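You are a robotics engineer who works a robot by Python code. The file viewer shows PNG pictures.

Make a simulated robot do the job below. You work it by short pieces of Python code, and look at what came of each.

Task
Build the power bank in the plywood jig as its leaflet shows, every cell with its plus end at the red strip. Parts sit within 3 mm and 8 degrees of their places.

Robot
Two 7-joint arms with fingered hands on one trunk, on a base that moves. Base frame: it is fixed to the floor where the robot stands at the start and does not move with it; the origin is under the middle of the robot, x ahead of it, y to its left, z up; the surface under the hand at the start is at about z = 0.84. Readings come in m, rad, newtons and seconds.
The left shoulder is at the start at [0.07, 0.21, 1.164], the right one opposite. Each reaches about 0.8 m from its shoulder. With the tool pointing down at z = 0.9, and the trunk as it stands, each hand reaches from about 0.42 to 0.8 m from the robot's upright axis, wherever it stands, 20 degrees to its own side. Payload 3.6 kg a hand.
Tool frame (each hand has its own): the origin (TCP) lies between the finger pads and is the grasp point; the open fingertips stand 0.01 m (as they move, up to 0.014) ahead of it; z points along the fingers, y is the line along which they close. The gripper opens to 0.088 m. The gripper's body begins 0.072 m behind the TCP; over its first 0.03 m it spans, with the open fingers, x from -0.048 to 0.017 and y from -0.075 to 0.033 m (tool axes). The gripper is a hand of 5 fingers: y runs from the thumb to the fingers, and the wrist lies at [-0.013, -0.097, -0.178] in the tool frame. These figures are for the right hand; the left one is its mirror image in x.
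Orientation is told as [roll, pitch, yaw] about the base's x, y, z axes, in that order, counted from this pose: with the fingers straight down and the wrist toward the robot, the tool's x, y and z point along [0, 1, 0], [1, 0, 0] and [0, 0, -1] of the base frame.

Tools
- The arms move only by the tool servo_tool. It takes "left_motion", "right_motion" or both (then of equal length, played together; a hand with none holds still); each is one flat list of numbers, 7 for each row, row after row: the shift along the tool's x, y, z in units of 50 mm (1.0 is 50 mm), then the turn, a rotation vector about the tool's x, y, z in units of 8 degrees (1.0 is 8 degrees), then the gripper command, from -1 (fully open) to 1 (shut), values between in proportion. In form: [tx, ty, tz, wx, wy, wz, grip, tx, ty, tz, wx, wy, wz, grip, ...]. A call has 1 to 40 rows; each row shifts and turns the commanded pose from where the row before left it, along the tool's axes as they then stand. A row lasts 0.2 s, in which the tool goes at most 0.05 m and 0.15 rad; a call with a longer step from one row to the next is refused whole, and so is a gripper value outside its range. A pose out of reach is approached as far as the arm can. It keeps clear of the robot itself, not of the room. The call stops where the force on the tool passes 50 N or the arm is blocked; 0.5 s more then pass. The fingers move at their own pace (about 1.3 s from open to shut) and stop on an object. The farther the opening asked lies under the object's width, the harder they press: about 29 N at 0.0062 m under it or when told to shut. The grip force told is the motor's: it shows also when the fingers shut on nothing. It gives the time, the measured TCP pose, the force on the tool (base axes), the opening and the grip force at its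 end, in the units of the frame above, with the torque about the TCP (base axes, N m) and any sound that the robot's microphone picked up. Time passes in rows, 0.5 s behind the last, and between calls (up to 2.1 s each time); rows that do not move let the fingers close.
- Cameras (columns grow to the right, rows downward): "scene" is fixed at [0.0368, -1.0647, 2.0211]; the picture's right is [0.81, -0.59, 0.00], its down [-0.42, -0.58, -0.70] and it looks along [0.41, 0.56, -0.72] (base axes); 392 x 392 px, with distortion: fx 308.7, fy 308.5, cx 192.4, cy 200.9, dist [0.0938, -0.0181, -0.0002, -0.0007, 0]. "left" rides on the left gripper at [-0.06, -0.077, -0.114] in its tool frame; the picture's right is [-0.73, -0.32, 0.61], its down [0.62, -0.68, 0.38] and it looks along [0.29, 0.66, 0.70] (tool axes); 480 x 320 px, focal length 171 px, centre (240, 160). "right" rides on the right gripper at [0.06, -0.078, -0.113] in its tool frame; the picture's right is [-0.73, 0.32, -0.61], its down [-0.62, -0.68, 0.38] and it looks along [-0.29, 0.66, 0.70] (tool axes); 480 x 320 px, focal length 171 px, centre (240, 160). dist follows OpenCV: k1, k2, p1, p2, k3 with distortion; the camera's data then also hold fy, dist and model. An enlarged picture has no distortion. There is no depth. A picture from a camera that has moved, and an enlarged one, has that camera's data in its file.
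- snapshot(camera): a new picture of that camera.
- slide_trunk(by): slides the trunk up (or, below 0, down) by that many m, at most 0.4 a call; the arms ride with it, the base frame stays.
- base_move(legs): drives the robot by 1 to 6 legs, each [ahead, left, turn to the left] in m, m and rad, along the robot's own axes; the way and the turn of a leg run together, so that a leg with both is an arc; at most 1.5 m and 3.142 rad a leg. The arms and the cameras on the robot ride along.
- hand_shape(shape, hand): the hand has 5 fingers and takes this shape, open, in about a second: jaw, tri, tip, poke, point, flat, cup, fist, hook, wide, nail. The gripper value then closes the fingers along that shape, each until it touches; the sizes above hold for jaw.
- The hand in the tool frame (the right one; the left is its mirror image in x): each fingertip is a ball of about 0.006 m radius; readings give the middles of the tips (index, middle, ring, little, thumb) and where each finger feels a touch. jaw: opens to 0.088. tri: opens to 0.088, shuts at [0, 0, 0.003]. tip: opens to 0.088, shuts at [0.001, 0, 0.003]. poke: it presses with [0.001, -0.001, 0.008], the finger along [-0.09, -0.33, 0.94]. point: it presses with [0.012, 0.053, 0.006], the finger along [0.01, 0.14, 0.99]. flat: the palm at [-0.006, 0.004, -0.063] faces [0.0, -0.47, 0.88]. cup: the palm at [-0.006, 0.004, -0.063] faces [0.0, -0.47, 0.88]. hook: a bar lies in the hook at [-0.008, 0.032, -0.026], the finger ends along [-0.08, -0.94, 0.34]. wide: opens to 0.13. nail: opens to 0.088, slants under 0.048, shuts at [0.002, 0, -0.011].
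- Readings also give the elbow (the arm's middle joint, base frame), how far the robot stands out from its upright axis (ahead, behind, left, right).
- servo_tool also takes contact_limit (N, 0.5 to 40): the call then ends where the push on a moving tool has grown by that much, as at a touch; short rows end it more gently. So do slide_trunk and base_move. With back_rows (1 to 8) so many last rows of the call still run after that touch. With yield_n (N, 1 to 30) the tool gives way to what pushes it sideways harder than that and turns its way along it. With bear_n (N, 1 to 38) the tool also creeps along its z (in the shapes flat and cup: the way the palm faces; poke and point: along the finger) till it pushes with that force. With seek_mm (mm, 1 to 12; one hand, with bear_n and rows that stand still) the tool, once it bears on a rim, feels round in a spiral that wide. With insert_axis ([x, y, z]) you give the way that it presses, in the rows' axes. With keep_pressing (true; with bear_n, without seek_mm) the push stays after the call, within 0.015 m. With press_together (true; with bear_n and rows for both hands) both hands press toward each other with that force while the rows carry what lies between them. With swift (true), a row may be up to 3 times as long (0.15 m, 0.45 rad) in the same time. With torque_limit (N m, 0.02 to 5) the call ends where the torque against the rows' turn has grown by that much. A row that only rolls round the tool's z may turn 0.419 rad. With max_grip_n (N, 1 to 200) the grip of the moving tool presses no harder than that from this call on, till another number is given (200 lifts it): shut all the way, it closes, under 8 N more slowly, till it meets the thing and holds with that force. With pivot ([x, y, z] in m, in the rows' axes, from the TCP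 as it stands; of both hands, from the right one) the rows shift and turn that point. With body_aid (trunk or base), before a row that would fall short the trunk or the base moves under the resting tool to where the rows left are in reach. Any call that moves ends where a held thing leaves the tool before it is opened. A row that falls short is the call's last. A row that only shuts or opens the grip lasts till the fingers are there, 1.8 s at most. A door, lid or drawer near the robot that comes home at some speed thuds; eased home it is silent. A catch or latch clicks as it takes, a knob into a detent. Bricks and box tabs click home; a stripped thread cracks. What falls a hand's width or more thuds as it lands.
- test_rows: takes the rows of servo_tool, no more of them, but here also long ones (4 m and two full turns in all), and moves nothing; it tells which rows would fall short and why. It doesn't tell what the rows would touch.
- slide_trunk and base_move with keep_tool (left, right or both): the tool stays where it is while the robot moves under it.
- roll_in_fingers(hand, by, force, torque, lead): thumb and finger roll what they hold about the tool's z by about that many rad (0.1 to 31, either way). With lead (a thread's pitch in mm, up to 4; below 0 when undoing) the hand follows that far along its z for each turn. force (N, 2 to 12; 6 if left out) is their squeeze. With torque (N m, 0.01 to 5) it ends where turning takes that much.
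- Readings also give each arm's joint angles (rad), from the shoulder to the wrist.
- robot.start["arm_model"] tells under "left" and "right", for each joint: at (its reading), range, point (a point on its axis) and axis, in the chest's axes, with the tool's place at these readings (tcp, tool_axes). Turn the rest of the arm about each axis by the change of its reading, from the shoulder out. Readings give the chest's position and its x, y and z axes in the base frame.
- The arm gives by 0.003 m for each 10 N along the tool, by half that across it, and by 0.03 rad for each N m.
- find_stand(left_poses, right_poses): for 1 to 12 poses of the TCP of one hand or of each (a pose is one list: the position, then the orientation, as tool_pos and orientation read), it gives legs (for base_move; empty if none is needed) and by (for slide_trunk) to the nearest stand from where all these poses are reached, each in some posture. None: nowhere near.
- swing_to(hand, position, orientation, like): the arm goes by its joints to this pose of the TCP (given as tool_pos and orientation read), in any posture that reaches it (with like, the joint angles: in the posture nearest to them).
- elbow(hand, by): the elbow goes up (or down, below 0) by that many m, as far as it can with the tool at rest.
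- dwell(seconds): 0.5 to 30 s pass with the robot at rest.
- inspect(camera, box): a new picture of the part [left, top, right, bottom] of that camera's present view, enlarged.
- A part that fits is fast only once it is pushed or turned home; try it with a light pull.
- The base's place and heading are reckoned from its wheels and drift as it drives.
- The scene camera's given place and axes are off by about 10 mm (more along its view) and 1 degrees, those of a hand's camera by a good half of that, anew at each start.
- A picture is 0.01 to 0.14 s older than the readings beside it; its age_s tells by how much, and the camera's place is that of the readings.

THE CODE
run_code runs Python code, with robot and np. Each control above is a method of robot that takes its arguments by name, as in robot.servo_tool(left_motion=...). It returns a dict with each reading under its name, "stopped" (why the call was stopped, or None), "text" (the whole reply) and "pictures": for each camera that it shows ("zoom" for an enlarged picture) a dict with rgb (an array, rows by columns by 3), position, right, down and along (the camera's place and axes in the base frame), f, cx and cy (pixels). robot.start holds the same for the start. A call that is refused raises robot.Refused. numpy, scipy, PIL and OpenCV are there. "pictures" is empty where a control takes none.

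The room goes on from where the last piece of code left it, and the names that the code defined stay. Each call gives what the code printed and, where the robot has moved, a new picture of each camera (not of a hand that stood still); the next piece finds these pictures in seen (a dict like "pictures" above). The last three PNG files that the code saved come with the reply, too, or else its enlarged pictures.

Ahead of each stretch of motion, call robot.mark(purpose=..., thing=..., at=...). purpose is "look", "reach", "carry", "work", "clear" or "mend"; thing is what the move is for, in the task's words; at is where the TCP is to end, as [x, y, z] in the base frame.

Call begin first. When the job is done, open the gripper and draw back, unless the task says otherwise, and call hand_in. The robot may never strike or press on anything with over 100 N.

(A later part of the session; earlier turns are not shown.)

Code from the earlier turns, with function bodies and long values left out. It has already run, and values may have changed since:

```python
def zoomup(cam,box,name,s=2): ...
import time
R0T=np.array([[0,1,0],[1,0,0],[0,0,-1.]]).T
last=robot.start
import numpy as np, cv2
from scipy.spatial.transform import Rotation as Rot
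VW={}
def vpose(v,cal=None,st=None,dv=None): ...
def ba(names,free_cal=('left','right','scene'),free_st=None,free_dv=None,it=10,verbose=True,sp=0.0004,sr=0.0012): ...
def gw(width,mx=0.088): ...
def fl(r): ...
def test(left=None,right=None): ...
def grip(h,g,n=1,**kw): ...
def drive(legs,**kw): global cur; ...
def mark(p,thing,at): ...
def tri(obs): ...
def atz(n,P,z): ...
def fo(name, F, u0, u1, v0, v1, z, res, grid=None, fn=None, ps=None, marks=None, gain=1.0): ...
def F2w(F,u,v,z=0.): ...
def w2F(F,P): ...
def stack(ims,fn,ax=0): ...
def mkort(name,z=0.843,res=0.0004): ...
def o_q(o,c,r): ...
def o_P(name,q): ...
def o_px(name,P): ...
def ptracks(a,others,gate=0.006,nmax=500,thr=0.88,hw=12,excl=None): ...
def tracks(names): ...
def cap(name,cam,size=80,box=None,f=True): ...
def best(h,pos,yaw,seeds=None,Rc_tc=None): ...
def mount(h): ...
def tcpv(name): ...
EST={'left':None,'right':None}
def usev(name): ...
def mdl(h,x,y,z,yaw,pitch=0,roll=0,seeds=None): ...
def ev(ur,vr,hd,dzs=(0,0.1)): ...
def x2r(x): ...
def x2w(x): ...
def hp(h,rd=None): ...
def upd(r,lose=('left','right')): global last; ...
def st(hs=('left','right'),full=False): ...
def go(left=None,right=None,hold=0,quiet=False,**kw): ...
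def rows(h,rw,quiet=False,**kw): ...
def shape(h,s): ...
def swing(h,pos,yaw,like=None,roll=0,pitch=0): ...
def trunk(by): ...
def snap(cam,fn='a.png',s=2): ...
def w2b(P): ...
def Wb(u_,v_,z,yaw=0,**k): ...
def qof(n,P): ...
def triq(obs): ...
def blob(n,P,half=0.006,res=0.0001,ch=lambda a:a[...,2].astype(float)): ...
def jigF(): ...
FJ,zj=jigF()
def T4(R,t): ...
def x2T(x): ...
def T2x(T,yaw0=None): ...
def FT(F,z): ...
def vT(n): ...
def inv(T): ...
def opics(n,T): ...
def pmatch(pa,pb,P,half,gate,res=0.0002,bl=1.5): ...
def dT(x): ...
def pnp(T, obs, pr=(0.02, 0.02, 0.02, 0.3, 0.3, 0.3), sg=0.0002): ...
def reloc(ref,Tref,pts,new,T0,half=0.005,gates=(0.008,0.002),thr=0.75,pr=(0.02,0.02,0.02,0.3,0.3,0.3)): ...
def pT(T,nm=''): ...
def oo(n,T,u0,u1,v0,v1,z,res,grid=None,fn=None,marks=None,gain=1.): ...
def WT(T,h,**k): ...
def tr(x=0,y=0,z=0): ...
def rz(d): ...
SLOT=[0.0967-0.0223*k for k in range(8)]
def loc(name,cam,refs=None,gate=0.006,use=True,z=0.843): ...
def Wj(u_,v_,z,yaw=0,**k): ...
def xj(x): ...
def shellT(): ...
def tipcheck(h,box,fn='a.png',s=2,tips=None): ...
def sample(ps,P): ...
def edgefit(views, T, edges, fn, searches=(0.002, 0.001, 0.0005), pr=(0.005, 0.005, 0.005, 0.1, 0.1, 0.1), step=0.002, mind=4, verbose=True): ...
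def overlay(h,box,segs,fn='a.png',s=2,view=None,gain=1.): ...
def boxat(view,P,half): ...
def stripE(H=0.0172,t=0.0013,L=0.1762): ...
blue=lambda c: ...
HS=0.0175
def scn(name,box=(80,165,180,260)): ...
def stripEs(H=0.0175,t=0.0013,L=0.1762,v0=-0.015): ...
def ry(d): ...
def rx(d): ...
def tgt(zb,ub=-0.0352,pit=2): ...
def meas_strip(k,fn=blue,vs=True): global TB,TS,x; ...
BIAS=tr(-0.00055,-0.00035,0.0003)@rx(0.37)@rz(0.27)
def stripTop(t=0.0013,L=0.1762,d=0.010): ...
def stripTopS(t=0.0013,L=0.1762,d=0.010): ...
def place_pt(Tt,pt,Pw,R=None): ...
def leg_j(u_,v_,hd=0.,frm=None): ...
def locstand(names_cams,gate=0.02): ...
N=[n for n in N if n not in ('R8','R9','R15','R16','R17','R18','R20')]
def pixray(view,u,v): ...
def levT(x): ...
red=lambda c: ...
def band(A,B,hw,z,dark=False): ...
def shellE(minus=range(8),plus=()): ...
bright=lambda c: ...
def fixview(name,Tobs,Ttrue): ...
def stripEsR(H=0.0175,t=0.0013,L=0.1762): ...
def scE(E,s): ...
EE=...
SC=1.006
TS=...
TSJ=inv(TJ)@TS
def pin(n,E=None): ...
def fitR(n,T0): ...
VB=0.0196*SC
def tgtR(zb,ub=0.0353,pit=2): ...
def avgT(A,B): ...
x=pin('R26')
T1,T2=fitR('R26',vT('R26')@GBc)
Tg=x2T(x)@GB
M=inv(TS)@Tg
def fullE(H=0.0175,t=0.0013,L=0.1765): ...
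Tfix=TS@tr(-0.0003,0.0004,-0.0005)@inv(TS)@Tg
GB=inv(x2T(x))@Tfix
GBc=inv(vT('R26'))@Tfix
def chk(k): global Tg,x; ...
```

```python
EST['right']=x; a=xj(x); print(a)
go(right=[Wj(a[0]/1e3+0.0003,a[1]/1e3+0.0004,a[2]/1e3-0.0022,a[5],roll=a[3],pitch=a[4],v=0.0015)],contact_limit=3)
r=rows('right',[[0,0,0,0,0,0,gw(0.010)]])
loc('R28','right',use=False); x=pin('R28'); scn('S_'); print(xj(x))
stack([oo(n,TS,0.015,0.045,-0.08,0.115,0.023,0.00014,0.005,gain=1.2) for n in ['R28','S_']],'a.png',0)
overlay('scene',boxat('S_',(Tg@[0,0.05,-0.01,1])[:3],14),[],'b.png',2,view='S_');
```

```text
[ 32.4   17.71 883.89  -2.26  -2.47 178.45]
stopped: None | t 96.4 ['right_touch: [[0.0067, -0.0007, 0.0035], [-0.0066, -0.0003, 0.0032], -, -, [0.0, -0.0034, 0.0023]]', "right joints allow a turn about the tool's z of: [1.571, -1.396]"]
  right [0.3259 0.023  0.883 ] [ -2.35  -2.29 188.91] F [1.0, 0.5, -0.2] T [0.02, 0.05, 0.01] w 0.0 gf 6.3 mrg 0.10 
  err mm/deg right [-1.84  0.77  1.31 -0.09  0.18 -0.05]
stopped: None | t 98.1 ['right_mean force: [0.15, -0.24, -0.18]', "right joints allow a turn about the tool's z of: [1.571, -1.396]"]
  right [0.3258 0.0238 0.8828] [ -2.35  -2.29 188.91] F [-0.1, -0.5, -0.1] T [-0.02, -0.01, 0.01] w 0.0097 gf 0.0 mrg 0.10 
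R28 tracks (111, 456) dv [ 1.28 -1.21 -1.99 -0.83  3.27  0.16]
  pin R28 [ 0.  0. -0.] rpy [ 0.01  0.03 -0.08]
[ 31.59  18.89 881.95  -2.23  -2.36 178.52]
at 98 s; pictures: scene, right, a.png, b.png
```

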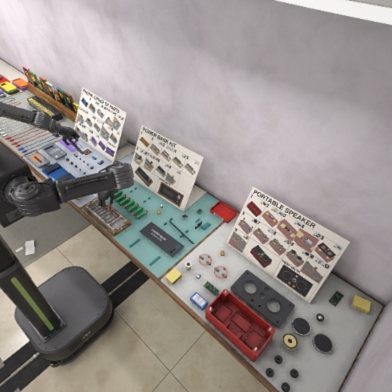

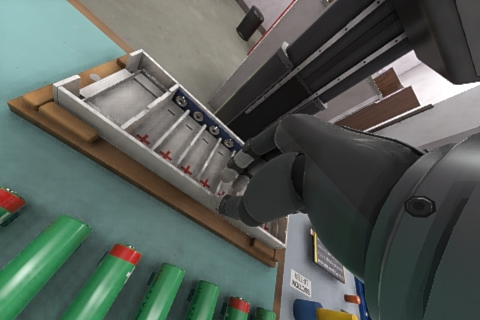

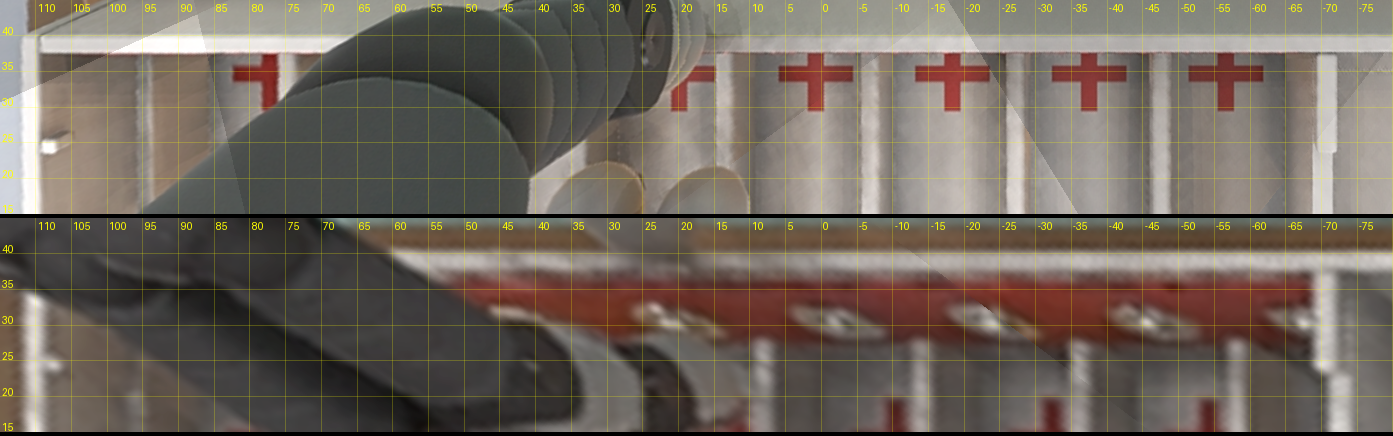

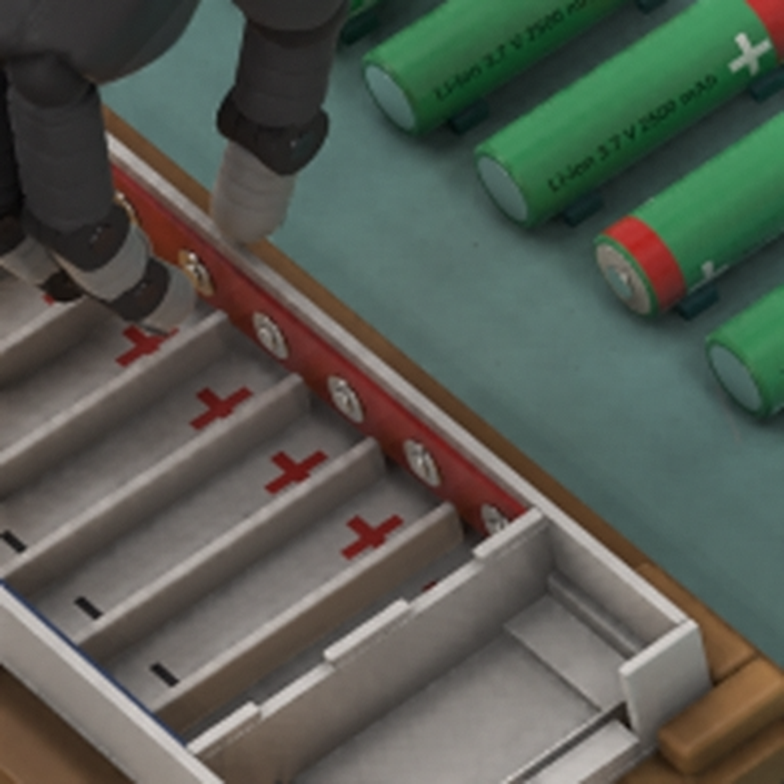

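```python
ft=np.array(last['right_fingertips'])[:2].mean(0); print(ft); EST['right']=x; Tt=x2T(x)
Rt=Rot.from_euler('xyz',[0,np.radians(-1),FJ[2]+np.radians(180)]).as_matrix()@R0T
mark('work','red strip',(TS@[0.042,0.02,0.027,1])[:3])
go(right=[WT(place_pt(Tt,ft,TS@[0.0322,VB,0.0295,1],Rt),'right',v=0.005)],quiet=True)
r=go(right=[WT(place_pt(Tt,ft,TS@[0.0322,VB,0.0195,1],Rt),'right',v=0.002)],contact_limit=8)
loc('R29','right',use=False); x=pin('R29'); print('fingers in shell',(inv(TS)@x2T(x)@np.r_[np.array(last['right_fingertips'])[:2].mean(0),1])[:3])
scn('S_'); overlay('scene',boxat('S_',(TS@[0.035,0.0,0.02,1])[:3],14),[],'b.png',2,view='S_');
```

```text
[-0.0005  0.011   0.0033]
stopped: stopped in row 6 (right hand): the force on the tool changed by as much as was asked; the commanded pose now lies on the row's line, as far along as the tool got | t 101.1 ['right_touch: [[0.0084, 0.0089, 0.0081], [-0.0069, 0.0085, 0.0073], -, -, -]', 'heard: snap', "right joints allow a turn about the tool's z of: [1.571, -1.396]", "stopped in row 6 (right hand): the force on the tool changed by as much as was asked; the commanded pose now lies on the row's line, as far along as the tool got"]
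  right [0.3373 0.0279 0.8782] [ -0.06  -1.26 190.63] F [-1.2, -1.5, 4.1] T [0.01, 0.04, -0.01] w 0.0106 gf 0.1 mrg 0.07 
  err mm/deg right [-0.59  2.67  7.62 -0.06 -0.26  0.12]
R29 tracks (89, 378) dv [ 1.2  -1.46 -1.38 -1.64  2.36  1.54]
  pin R29 [-0.2 -0.1 -0.1] rpy [-0.02 -0.03 -0.  ]
fingers in shell [0.0323 0.0186 0.0259]
at 101 s; pictures: scene, right, b.png
```

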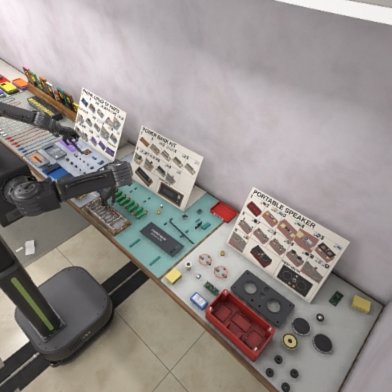

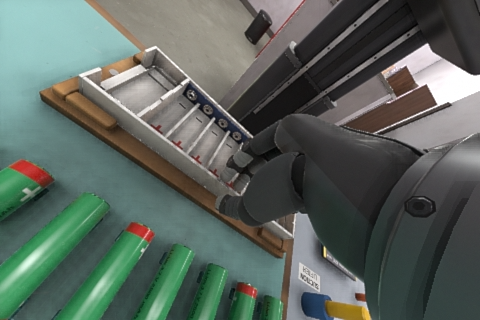

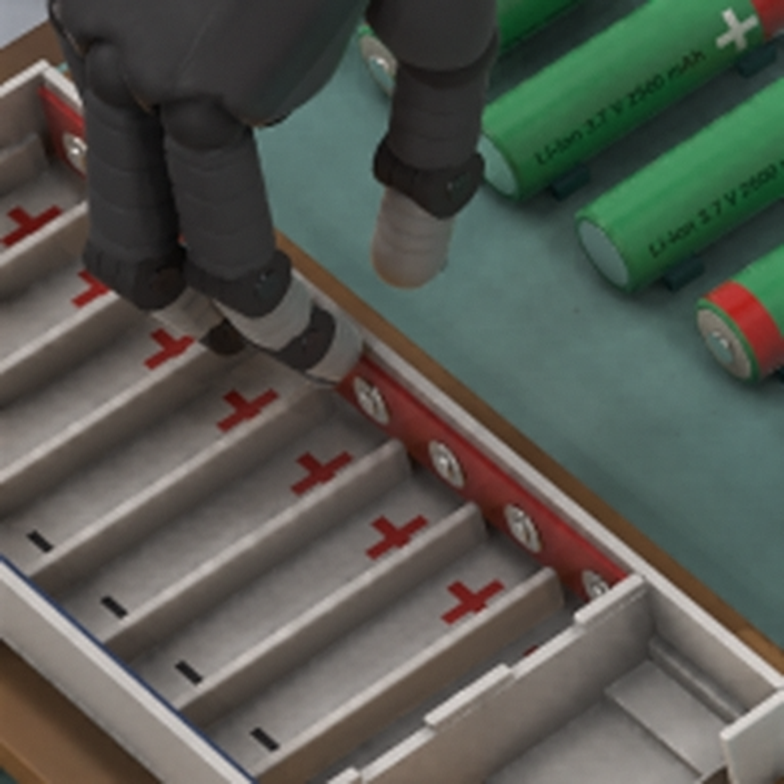

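```python
N=[n for n in N if n not in ('R25','R27','R28','R13')]
t=time.time()
for n in ['R24','R26','R29','R21','R22']: mkort(n); ptracks(n,N,gate=0.003)
X,tm,cnt=ba(N,it=4,verbose=1,c0=2); print(time.time()-t,mount('right')[1])
FJ,zj=jigF(); TJ=FT(FJ,zj); TJ0=FT(FJ,0); TS=TJ@TSJ; print(FJ,zj)
for n in ['R11','R21','R29']:
    T_=edgefit(n,TS,scE(EE.get(n,shellE(minus=range(4,8))),SC),bright,searches=(0.002,0.001,0.0005),step=0.004,verbose=False); pT(inv(TS)@T_,n)
stack([oo(n,TJ0,0.08,0.17,-0.14,0.14,0.849,0.0002,0.01) for n in ['R0','R21','S2']],'a.png',0)
p=zoomup('right',[210,120,300,200],'b.png',2); print(p['f'],p['cx'],p['cy'])
```

```text
tracks 2692 obs 7056 median err mm 0.048
  left [ 3.4   0.6  -0.33 -4.47  4.86 -0.42] +- [1.94 1.31 2.2  1.48 1.15 1.16]
  right [  6.23   1.51   4.29 -12.77   3.24   7.75] +- [1.94 1.26 2.16 1.01 1.16 1.1 ]
  scene [ 0.45  4.62 -5.12 -9.01  8.11  1.15] +- [2.49 2.63 2.73 0.84 1.44 1.28]
  1 [ -0.91   0.74 -10.82] +- [0.95 1.09 1.73]
  2 [  1.97   5.47 -19.02] +- [1.27 1.22 1.49]
  3 [-11.24   5.3  -28.34] +- [0.65 0.94 1.43]
  4 [-13.9    2.89 -30.12] +- [0.76 0.96 1.52]
  good obs: {'L0': 304, 'R0': 465, 'L1': 484, 'R1': 497, 'L2': 137, 'R2': 422, 'S2': 512, 'R3': 280, 'R4': 151, 'L3': 138, 'L4': 29, 'R7': 260, 'L5': 150, 'R10': 441, 'R11': 188, 'R12': 41, 'R14': 630, 'R19': 244, 'R21': 25, 'L6': 103, 'R22': 70, 'R23': 68, 'R24': 443, 'R26': 417, 'R29': 165}
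28.322150707244873 [ 0.0531 -0.0742 -0.1145]
(np.float64(0.2986146010350571), np.float64(-0.0008167700075226367), np.float64(0.18270038761073026)) 0.8487968006748767
R11 [ 0.1 -0.  -1.4] rpy [0.05 0.02 0.01]
R21 [ 0.1  1.  -0.4] rpy [-0.06  0.07 -0.04]
R29 [-0.9  0.1 -1.1] rpy [ 0.01 -0.16 -0.04]
684.5 180.0 160.0
at 101 s; pictures: a.png, b.png
```

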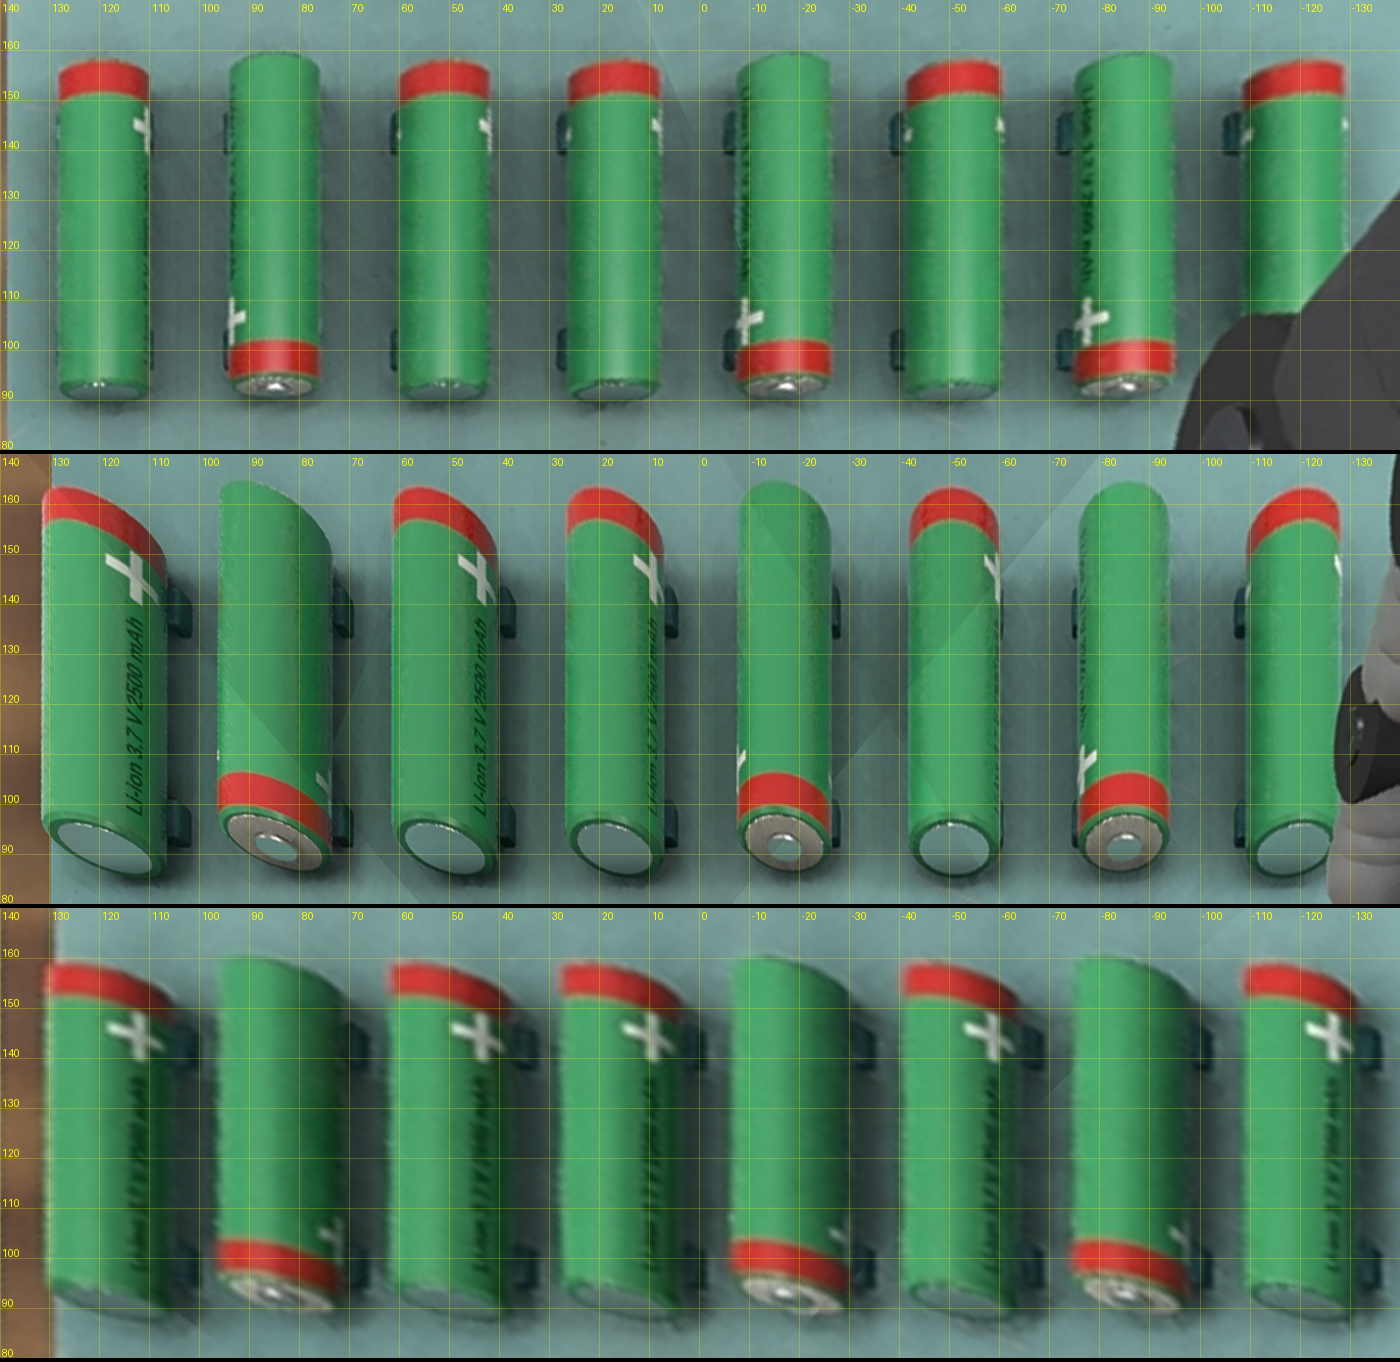

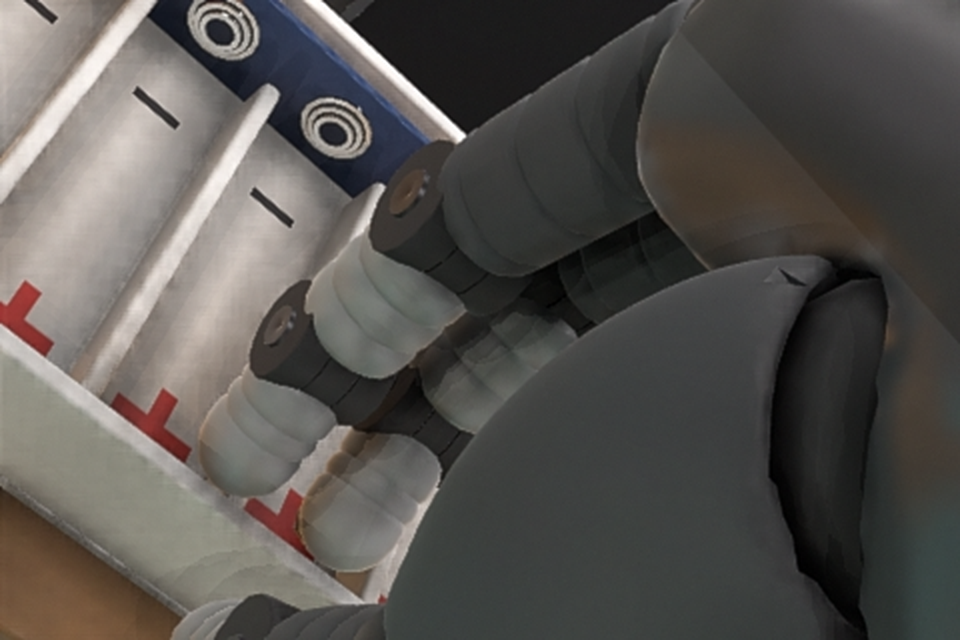

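```python
TSJ=TSJ@tr(0,0.0002,-0.001); TS=TJ@TSJ
CV=[0.1193-0.03399*k for k in range(8)]; CU=0.1244; CZ=0.849; SV=[s*SC for s in SLOT]
up=[Wj(0.045,0.02,0.91,180),Wj(0.09,0.08,0.92,90)]
for k in (1,3,5):
  for pit in (15,25):
    print(k,pit,end=' '); test(right=up+[Wj(0.03,SV[k],0.92,-90,pitch=pit),Wj(0,SV[k],0.875,-90,pitch=pit)])
PS=[('c1',CU,0.119,0.852,90,0),('c8',CU,-0.119,0.852,90,0),('s0',0,0.097,0.88,90,0),('f1',0,0.075,0.88,-90,15),('f3',0,0.03,0.88,-90,15),('f5',0,-0.015,0.88,-90,15),('f5b',0,-0.015,0.88,-90,25)]
print([p[0] for p in PS])
for ur,vr,hd in [(-0.355,0.125,0),(-0.42,0.15,0),(-0.45,0.2,0),(-0.42,0.25,0),(-0.40,0.25,-15),(-0.38,0.3,-25)]:
    print(ur,vr,hd,ev(ur,vr,hd,(0,0.06,0.12)))
```

```text
1 15 rows 37 right hand would fall short: row 34, 35, 36, 37 (row 34: joint 6, 7 at its end (1 is at the shoulder); short by 0.004 m and 0.122 rad; another posture of the arm reaches the last pose; with body_aid the robot looks for a place from which the rows are in reach)
right fingertips at the last pose, as now bent (base frame): [[0.308, 0.071, 0.867], [0.294, 0.067, 0.868], [0.279, 0.068, 0.921], [0.269, 0.066, 0.926], [0.296, 0.091, 0.874]]
1 25 rows 37 right hand would fall short: row 34, 35, 36 (row 34: joint 6, 7 at its end (1 is at the shoulder); short by 0.002 m and 0.07 rad; another posture of the arm reaches the last pose; with body_aid the robot looks for a place from which the rows are in reach)
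right fingertips at the last pose, as now bent (base frame): [[0.308, 0.072, 0.866], [0.294, 0.068, 0.867], [0.281, 0.06, 0.919], [0.271, 0.057, 0.924], [0.296, 0.091, 0.877]]
3 15 rows 37 right hand would fall short: row 34, 35, 36, 37 (row 34: joint 6, 7 at its end (1 is at the shoulder); short by 0.004 m and 0.14 rad; another posture of the arm reaches the last pose; with body_aid the robot looks for a place from which the rows are in reach)
right fingertips at the last pose, as now bent (base frame): [[0.318, 0.027, 0.868], [0.303, 0.023, 0.868], [0.288, 0.024, 0.921], [0.279, 0.022, 0.926], [0.305, 0.047, 0.874]]
3 25 rows 37 right hand would fall short: row 35, 36 (row 35: joint 6, 7 at its end (1 is at the shoulder); short by 0.007 m and 0.14 rad; another posture of the arm reaches the last pose; with body_aid the robot looks for a place from which the rows are in reach)
right fingertips at the last pose, as now bent (base frame): [[0.318, 0.029, 0.866], [0.304, 0.024, 0.866], [0.291, 0.016, 0.919], [0.281, 0.013, 0.924], [0.306, 0.047, 0.876]]
5 15 rows 37 right hand would fall short: row 34, 35, 36, 37 (row 34: joint 6, 7 at its end (1 is at the shoulder); short by 0.003 m and 0.07 rad; another posture of the arm reaches the last pose; with body_aid the robot looks for a place from which the rows are in reach)
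right fingertips at the last pose, as now bent (base frame): [[0.327, -0.016, 0.867], [0.313, -0.021, 0.868], [0.298, -0.019, 0.921], [0.288, -0.022, 0.926], [0.315, 0.003, 0.874]]
5 25 rows 37 right hand would fall short: row 36 (row 36: joint 6, 7 at its end (1 is at the shoulder); short by 0.031 m and 0.035 rad; another posture of the arm reaches the last pose; with body_aid the robot looks for a place from which the rows are in reach)
right fingertips at the last pose, as now bent (base frame): [[0.327, -0.015, 0.866], [0.313, -0.02, 0.866], [0.299, -0.027, 0.919], [0.29, -0.031, 0.924], [0.315, 0.003, 0.877]]
['c1', 'c8', 's0', 'f1', 'f3', 'f5', 'f5b']
-0.355 0.125 0 [[71, 74, 76], [47, 53, 56], [35, 45, 55], [-9, -9, -9], [-9, -9, -9], [-9, -9, -9], [-9, -9, -7]]
-0.42 0.15 0 [[58, 61, 61], [30, 33, 31], [58, 68, 67], [-4, -9, -9], [-3, -7, -6], [1, -1, 0], [10, 8, 12]]
-0.45 0.2 0 [[46, 48, 46], [11, 8, -9], [68, 71, 76], [7, 2, 3], [12, 8, 8], [13, 14, 14], [17, 18, 20]]
-0.42 0.25 0 [[49, 53, 53], [9, 8, -9], [57, 66, 76], [3, 0, 1], [11, 8, 9], [8, 10, 11], [11, 14, 18]]
-0.4 0.25 -15 [[39, 41, 38], [-7, -9, -9], [61, 66, 70], [14, 9, 10], [20, 16, 16], [18, 17, 17], [21, 22, 23]]
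-0.38 0.3 -25 [[27, 27, -9], [-9, -9, -9], [49, 54, 57], [22, 20, 18], [21, 20, 19], [20, 20, 20], [23, 24, 25]]
at 101 s; pictures: scene
```

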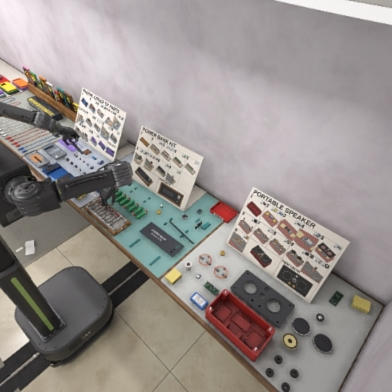

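```python
PS=[('c1',CU,0.119,0.852,90,0),('c8',CU,-0.119,0.852,90,0),('c8h',CU,-0.119,0.90,90,0),('f1',0,0.075,0.88,-90,18),('f1h',0,0.075,0.90,-90,18),('f4',0,0.007,0.88,-90,18),('f5',0,-0.015,0.88,-90,18)]
print([p[0] for p in PS])
for ur,vr,hd in [(-0.47,0.10,0),(-0.47,0.14,0),(-0.49,0.10,0),(-0.45,0.16,-5),(-0.45,0.12,-10),(-0.44,0.17,-15),(-0.45,0.12,-20),(-0.42,0.17,-25)]:
    print(ur,vr,hd,ev(ur,vr,hd,(0,0.06)))
```

```text
['c1', 'c8', 'c8h', 'f1', 'f1h', 'f4', 'f5']
-0.47 0.1 0 [[43, 42], [24, 23], [21, 24], [11, 6], [13, 7], [12, 8], [14, 10]]
-0.47 0.14 0 [[43, 43], [17, 13], [15, 17], [11, 7], [13, 8], [15, 12], [18, 15]]
-0.49 0.1 0 [[33, -9], [15, -9], [14, 14], [17, 13], [19, 14], [19, 15], [19, 17]]
-0.45 0.16 -5 [[42, 43], [14, 9], [12, 14], [11, 7], [14, 8], [17, 13], [19, 16]]
-0.45 0.12 -10 [[31, -9], [14, -9], [13, 13], [17, 13], [19, 14], [19, 15], [21, 17]]
-0.44 0.17 -15 [[29, -9], [-9, -9], [-5, -9], [22, 17], [22, 18], [22, 21], [22, 21]]
-0.45 0.12 -20 [[-9, -9], [-9, -9], [-9, -9], [11, 11], [12, 11], [19, 18], [20, 19]]
-0.42 0.17 -25 [[-9, -9], [-9, -9], [-9, -9], [17, 17], [17, 17], [22, 20], [22, 21]]
at 101 s; pictures: none, as the robot has not moved
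```

```python
a=xj(hp('right')); mark('clear','red strip',F2w(FJ,0.04,0.02,0.91))
go(right=[Wj(a[0]/1e3-0.002,a[1]/1e3,0.895,a[5],v=0.015,b=0.008),Wj(0.07,0.03,0.92,165,g=gw(0.023))],quiet=True)
mark('reach','cell',F2w(FJ,CU,CV[0],0.852))
r=drive([leg_j(-0.47,0.11)])
locstand([('R30','right'),('L7','left')]); snap('left','b.png',1)
up=[Wj(CU,CV[0],0.90,90),Wj(CU,CV[1],0.90,90)]
test(right=[Wj(CU,CV[0],0.90,90),Wj(CU,CV[0],0.852,90)]); test(right=[Wj(CU,CV[7],0.90,90),Wj(CU,CV[7],0.852,90)])
for k in (1,4):
    print(k,end=' '); test(right=up+[Wj(0.03,SV[k],0.91,-90,pitch=18),Wj(0,SV[k],0.872,-90,pitch=18)])
```

```text
stopped: None | t 104.6 ['left_touch: [[0.0011, 0.0053, -0.0054], -, -, -, [0.002, -0.0091, -0.0046]]']
  left [0.2298 0.3721 1.0211] [-0.63 -1.15 10.99] F [0.8, -0.2, 0.3] T [0.0, 0.0, -0.02] w 0.0082 gf 4.8 mrg 0.26 
  right [0.2474 0.0032 0.9187] [  0.     0.17 175.66] F [0.5, -0.5, -0.4] T [-0.03, -0.02, 0.02] w 0.0214 gf 0.0 mrg 0.10 
R30 (36, 53)
L7 (125, 189)
stand [-15.4   5.8 -30.6] [array([ 0.7,  0.6, -1. , -2.3, -0.2, -2.2]), array([-0.7, -0.6,  1.3,  0.5, -2.8, -0. ])] base in jig [-0.4702  0.1077] 0.27
rows 12 every row is in reach
right fingertips at the last pose, as now bent (base frame): [[0.399, 0.166, 0.849], [0.415, 0.168, 0.85], [0.432, 0.148, 0.9], [0.442, 0.149, 0.905], [0.415, 0.132, 0.85]]
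rows 12 every row is in reach
right fingertips at the last pose, as now bent (base frame): [[0.449, -0.067, 0.849], [0.465, -0.065, 0.85], [0.482, -0.085, 0.9], [0.492, -0.083, 0.905], [0.465, -0.1, 0.85]]
1 rows 35 every row is in reach
right fingertips at the last pose, as now bent (base frame): [[0.309, 0.066, 0.863], [0.294, 0.064, 0.864], [0.279, 0.067, 0.919], [0.27, 0.064, 0.924], [0.293, 0.098, 0.875]]
4 rows 35 every row is in reach
right fingertips at the last pose, as now bent (base frame): [[0.324, 0.001, 0.863], [0.308, -0.002, 0.864], [0.294, 0.001, 0.919], [0.284, -0.001, 0.924], [0.308, 0.032, 0.875]]
at 105 s; pictures: scene, right, left, b.png
```

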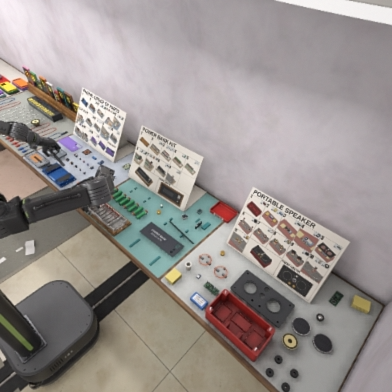

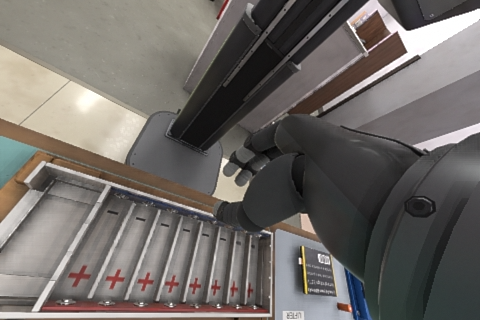

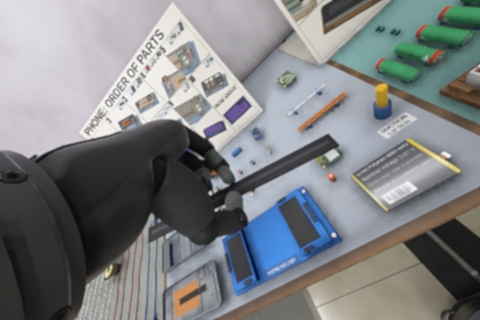

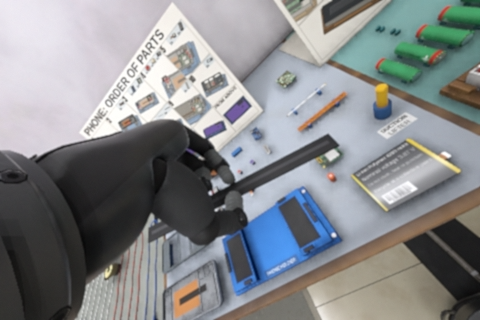

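```python
SE=shellE(minus=range(8),plus=range(8)); x=pin('R30',SE)
stack([oo('R30',TS,-0.045,0.045,-0.125,0.125,z_,0.0002,0.01) for z_ in (0.023,0.002)],'b.png',0)
EST['right']=x
r=go(right=[Wj(0.07,0.09,0.915,110,b=0.04),Wj(CU,CV[0],0.895,90,b=0.015),Wj(CU,CV[0],0.872,90,v=0.012)],hold=1,max_grip_n=10); print(r['right_fingertips'])
x=loc('R31','right'); print(xj(x)); snap('right')
def cellE(T,C,r=0.009,L=0.064,span=(-0.029,0.029),end=True):
    c=(inv(T)@np.r_[C,1])[:3]; d=np.hypot(c[1],c[2]); e=np.array([0,c[1],c[2]])/d; n=np.array([0,-e[2],e[1]]); E=[]
    for s in(1,-1):
        o=e*r*r/d+s*n*r*np.sqrt(1-r*r/d/d); E.append((o+[span[0],0,0],o+[span[1],0,0],np.zeros(3)))
    if end:
        for sx in(1,-1):
            sg=-1 if sx*c[0]>L/2 else 1
            for a in np.linspace(-0.9,0.7,6):
                f=lambda a:np.array([sx*L/2,0,0])+(r-0.0004)*(sg*e*np.cos(a)+n*np.sin(a)); E.append((f(a),f(a+0.2),np.zeros(3)))
    return E
sat=lambda c:np.abs(c[...,0]-c[...,1])/(c.sum(-1)+30)*300
def cellT(k): return TJ0@tr(CU,CV[k],CZ)
C=vpose(VW['R31'])[1]
overlay('right',boxat('R31',cellT(0)[:3,3],55),[(cellT(k),cellE(cellT(k),C)) for k in range(3)],'c.png',view='R31');
```

```text
pin R30 [-0.2  0.8  0.3] rpy [-0.35 -0.1  -0.01]
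stopped: None | t 108.2 ["right joints allow a turn about the tool's z of: [0.698, -0.175]"]
  right [0.3994 0.1402 0.8744] [  0.     0.17 100.75] F [-0.7, 0.1, -0.4] T [-0.05, 0.01, 0.04] w 0.0214 gf 0.1 mrg 0.52 
  err mm/deg right [0.08 1.12 2.4  0.   0.17 0.28]
[[0.0078, 0.0183, 0.0041], [-0.0086, 0.0173, 0.0032], [-0.0214, -0.0059, -0.0465], [-0.0308, -0.0076, -0.0517], [-0.0015, -0.0183, 0.0026]]
R31 tracks (88, 232) dv [ 1.05 -0.03  0.72  1.81  2.3  -1.35]
  view-cmd mm/deg [-0.41  1.13  1.12  0.06  0.14  0.07]  view-read [-0.5   0.02 -1.28  0.06 -0.03 -0.21]
[124.2  120.49 873.12   0.06   0.14  90.07]
at 108 s; pictures: scene, right, b.png, a.png, c.png
```

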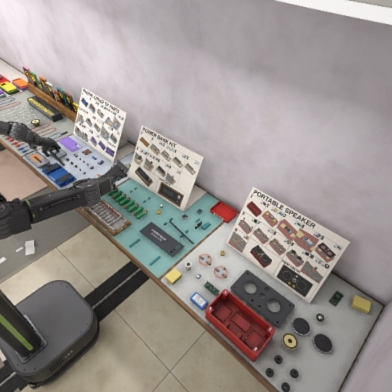

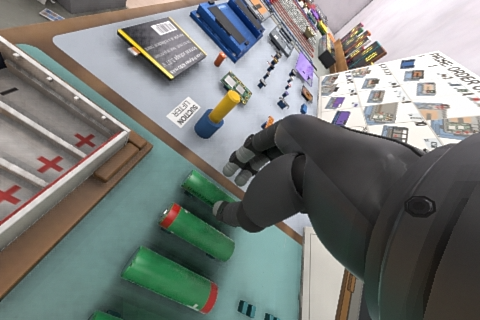

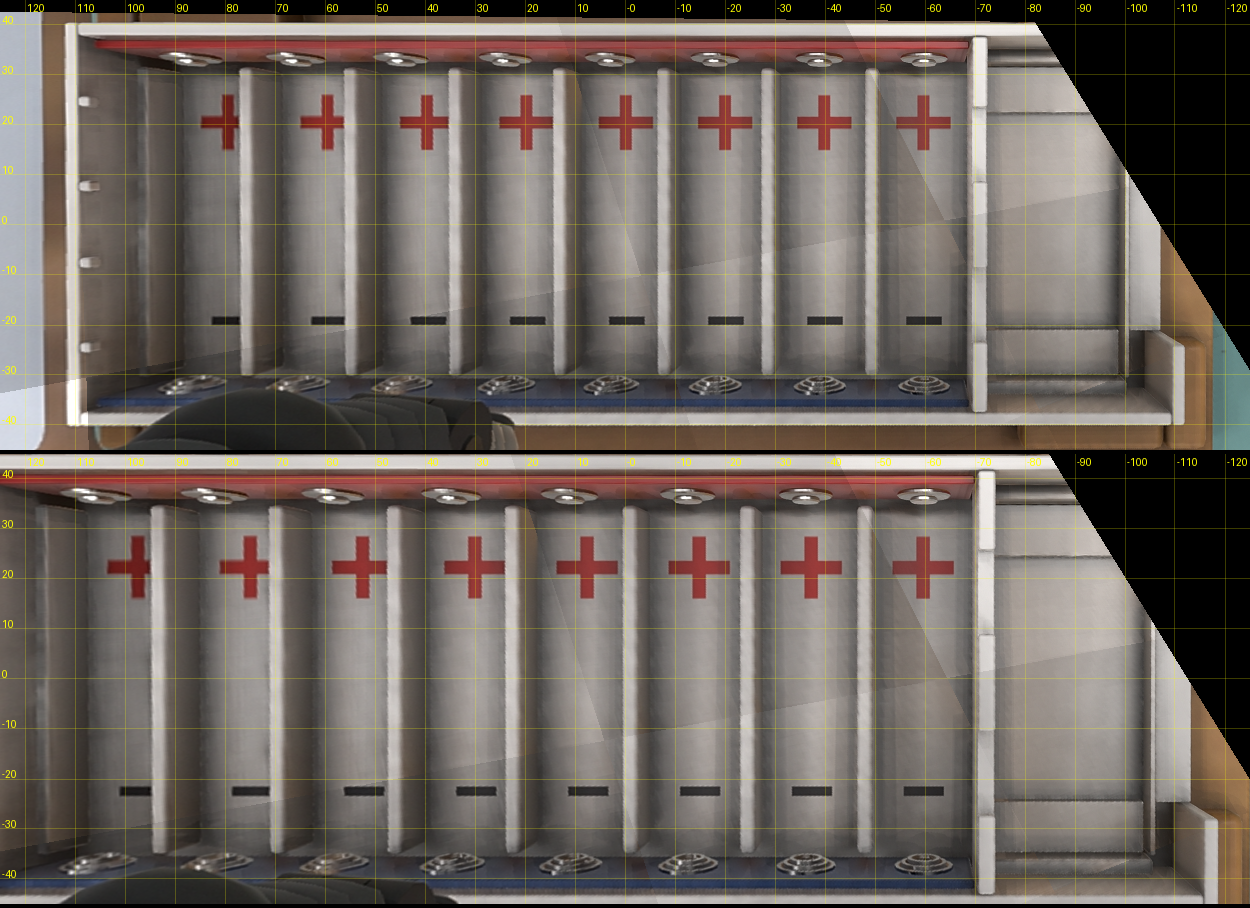

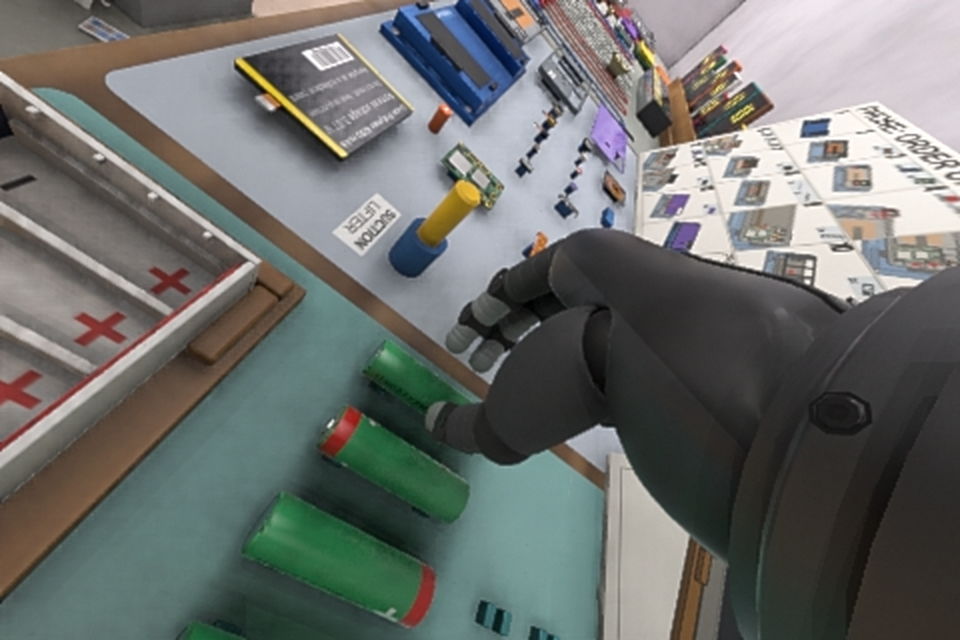

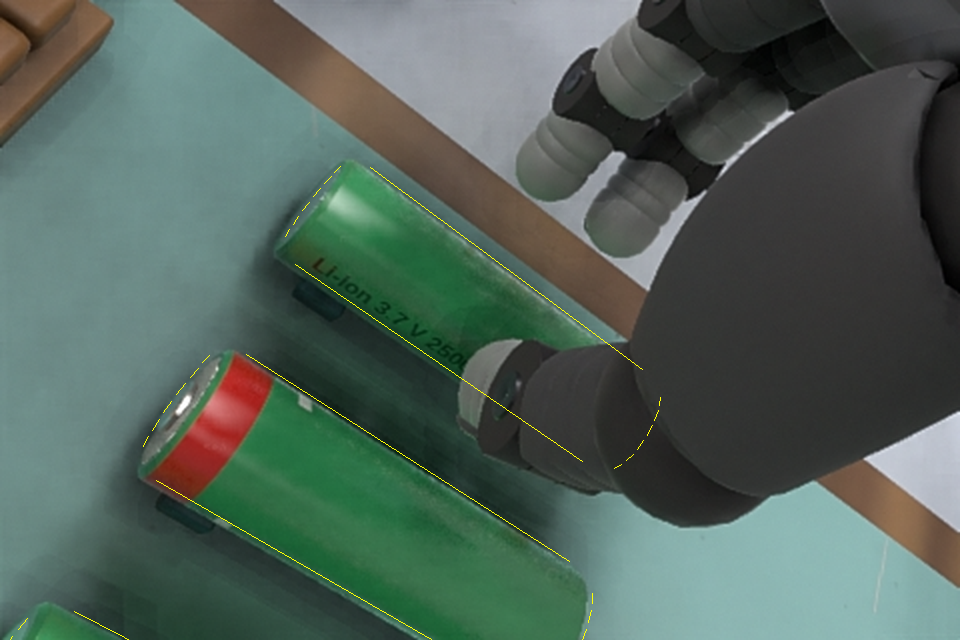

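```python
CZ=0.8483
EST['right']=x
r=go(right=[Wj(CU,CV[0],0.8518,90,v=0.007)],contact_limit=4)
r=grip('right',0.9); print(r['right_fingertips'])
x=loc('R32','right'); print(xj(x)); C=vpose(VW['R32'])[1]
overlay('right',boxat('R32',cellT(0)[:3,3],55),[(cellT(k),cellE(cellT(k),C)) for k in range(3)],'c.png',view='R32');
```

```text
stopped: None | t 109.9 ['right_touch: [-, -, -, -, [0.0002, -0.0259, -0.001]]', "right joints allow a turn about the tool's z of: [0.698, 0.0]"]
  right [0.4001 0.1394 0.8508] [  0.     0.17 100.75] F [0.1, 1.0, 1.0] T [-0.03, -0.03, -0.02] w 0.022 gf 0.0 mrg 0.49 
  err mm/deg right [ 0.86  0.29 -1.    0.    0.17  0.28]
stopped: None | t 111.1 ['right_mean force: [-0.23, 0.53, 0.7]', 'right_touch: [[0.0074, 0.0097, 0.0024], [-0.0072, 0.0088, 0.0019], -, -, [0.0, -0.0092, 0.0004]]', "right joints allow a turn about the tool's z of: [0.698, 0.0]"]
  right [0.3985 0.1377 0.8501] [  0.     0.17 100.75] F [-0.6, -0.5, -0.1] T [-0.01, -0.01, 0.03] w 0.0161 gf 10.6 mrg 0.49 
[[0.0084, 0.0132, 0.0032], [-0.0068, 0.0131, 0.0029], [-0.0202, -0.0062, -0.0496], [-0.03, -0.0055, -0.0539], [0.0006, -0.0128, 0.0024]]
R32 tracks (107, 285) dv [ 0.17 -0.63 -0.33  0.88  0.41 -2.59]
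  view-cmd mm/deg [-0.11 -0.68 -1.57  0.07  0.15  0.08]  view-read [ 0.68  0.68  0.13  0.07 -0.02 -0.2 ]
[124.16 118.65 850.23   0.07   0.15  90.08]
at 111 s; pictures: scene, right, c.png
```

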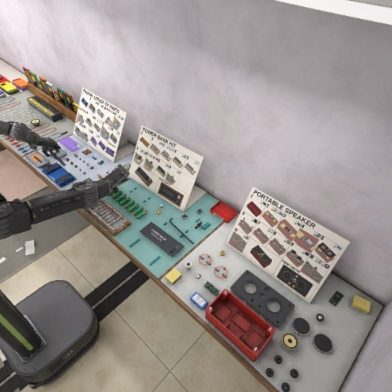

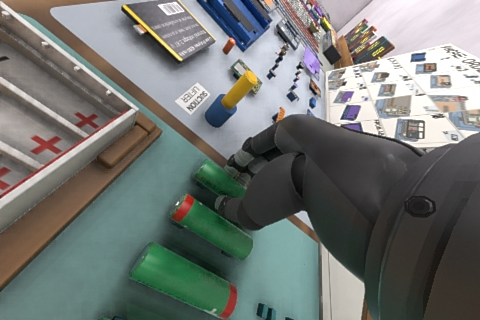

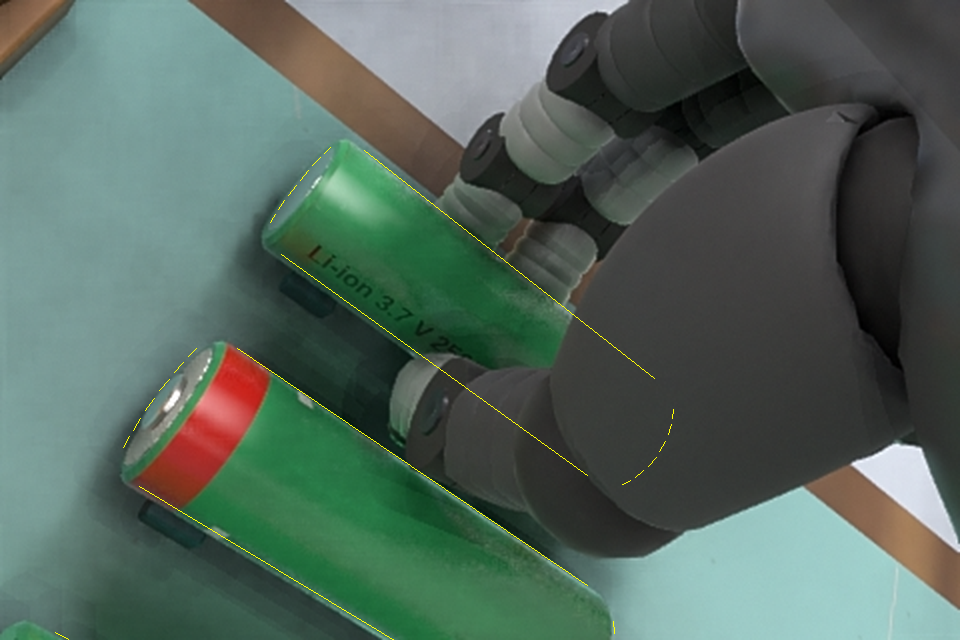

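```python
EST['right']=x; GC=inv(x2T(x))@cellT(0)
def slotT(k,z,dv=0,du=0,flip=False,pit=0): 
    T=TS@tr(du,SV[k]+dv,z)
    return T@rz(180)@rx(pit) if flip else T
mark('carry','cell',slotT(0,0.03)[:3,3])
a=xj(x)
go(right=[Wj(a[0]/1e3,a[1]/1e3,0.895,90,v=0.02,b=0.02),WT(slotT(0,0.047,-0.0008)@inv(GC),'right',b=0.008,v=0.03),WT(slotT(0,0.036,-0.0008)@inv(GC),'right',v=0.008)],hold=1)
def meas_cell(k,show=True):
    global x,TC
    n='R%d'%k; x=loc(n,'right'); C=vpose(VW[n])[1]; T0=x2T(x)@GC
    E=[e for e in cellE(T0,C)]
    sg=np.sign((inv(T0)@np.r_[C,1])[0]); E=cellE(T0,C,span=(0.008*sg,0.029*sg),end=False)+[e for e in E[2:] if e[0][0]*sg>0]
    TC=edgefit(n,T0,E,sat,searches=(0.002,0.001,0.0006),pr=(0.001,0.001,0.001,0.001,0.03,0.05),step=0.001,verbose=False)
    pT(inv(TS)@T0,'cell by grip'); pT(inv(TS)@TC,'cell by edges')
    if show: overlay('right',boxat(n,TC[:3,3],50),[(TC,cellE(TC,C))],'a.png',view=n)
meas_cell(33); print(SV)
```

```text
stopped: None | t 113.9 ['right_touch: [[0.0085, 0.0093, 0.0028], [-0.0074, 0.0095, 0.0023], -, -, [-0.0001, -0.0092, 0.0018]]', "right joints allow a turn about the tool's z of: [0.175, -1.396]"]
  right [0.2816 0.0932 0.8865] [  0.06   0.06 100.46] F [0.1, -0.3, -1.1] T [0.0, -0.02, -0.01] w 0.0156 gf 9.8 mrg 0.46 
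  err mm/deg right [ 0.58 -0.33  0.9  -0.37 -0.1  -0.08]
R33 tracks (71, 156) dv [-0.13 -0.18  0.41  3.31  0.46  0.99]
  view-cmd mm/deg [ 0.12 -0.86  0.32 -0.39 -0.15 -0.23]  view-read [-0.46 -0.53 -0.58 -0.02 -0.06 -0.15]
cell by grip [-0.  95.6 36.3] rpy [ 0.16 -0.39 -0.23]
cell by edges [ 1.  97.7 32. ] rpy [ 0.16  0.06 -0.52]
[0.0972802, 0.0748464, 0.0524126, 0.029978799999999993, 0.007544999999999993, -0.014888800000000008, -0.03732260000000001, -0.05975640000000002]
at 114 s; pictures: scene, right, a.png
```

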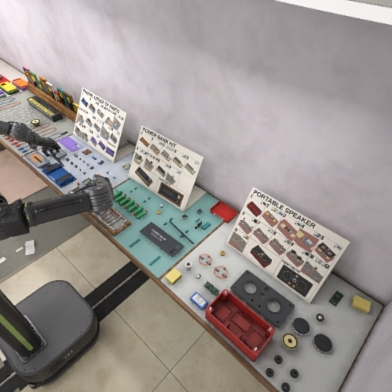

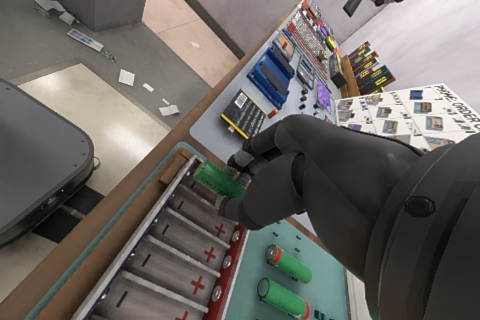

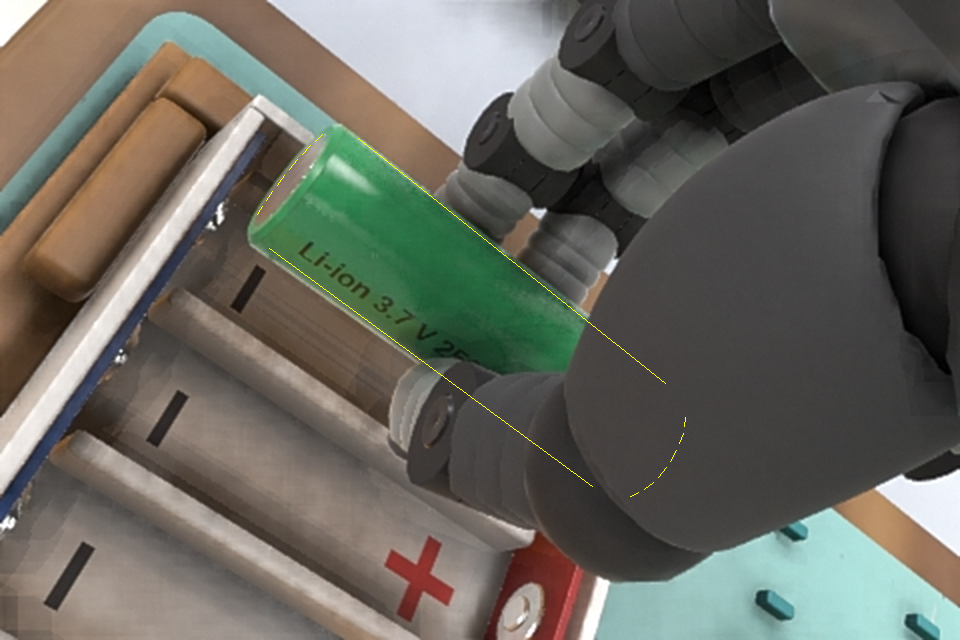

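```python
EST['right']=x
r=go(right=[WT(slotT(0,0.0315,-0.0008)@inv(GC),'right',v=0.003)],contact_limit=3)
r=grip('right',gw(0.025))
x=loc('R34','right'); print(xj(x)); C=vpose(VW['R34'])[1]; T_=slotT(0,0.011)
overlay('right',boxat('R34',T_[:3,3],50),[(T_,cellE(T_,C))],'a.png',view='R34');
scn('S_'); overlay('scene',boxat('S_',T_[:3,3],12),[],'b.png',2,view='S_');
```

```text
stopped: stopped in row 4 (right hand): the force on the tool changed by as much as was asked; the commanded pose now lies on the row's line, as far along as the tool got | t 115.5 ['right_touch: [[0.0075, 0.0098, 0.0029], [-0.0078, 0.0088, 0.0016], -, -, [0.0007, -0.0091, 0.0019]]', "right joints allow a turn about the tool's z of: [0.349, -1.396]", "stopped in row 4 (right hand): the force on the tool changed by as much as was asked; the commanded pose now lies on the row's line, as far along as the tool got"]
  right [0.2809 0.0952 0.8828] [  0.63   0.11 100.75] F [-0.1, 1.1, 0.3] T [0.01, 0.02, 0.0] w 0.0155 gf 10.3 mrg 0.46 
  err mm/deg right [-0.03  1.7   1.7   0.2  -0.04  0.21]
stopped: None | t 117.2 ['right_mean force: [0.01, -0.04, 0.16]', "right joints allow a turn about the tool's z of: [0.349, -1.396]"]
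  right [0.281  0.0949 0.8828] [  0.63   0.11 100.75] F [0.1, 1.2, 0.3] T [-0.01, -0.02, 0.05] w 0.0259 gf 0.0 mrg 0.46 
R34 tracks (88, 204) dv [ 1.72  0.18 -0.07  3.    1.2  -0.53]
  view-cmd mm/deg [-0.6  -0.2   0.45  0.03 -0.06 -0.09]  view-read [-0.6  -0.2   0.45  0.03 -0.06 -0.09]
[ -0.54  97.26 883.25   0.67   0.05  90.18]
at 117 s; pictures: scene, right, a.png, b.png
```

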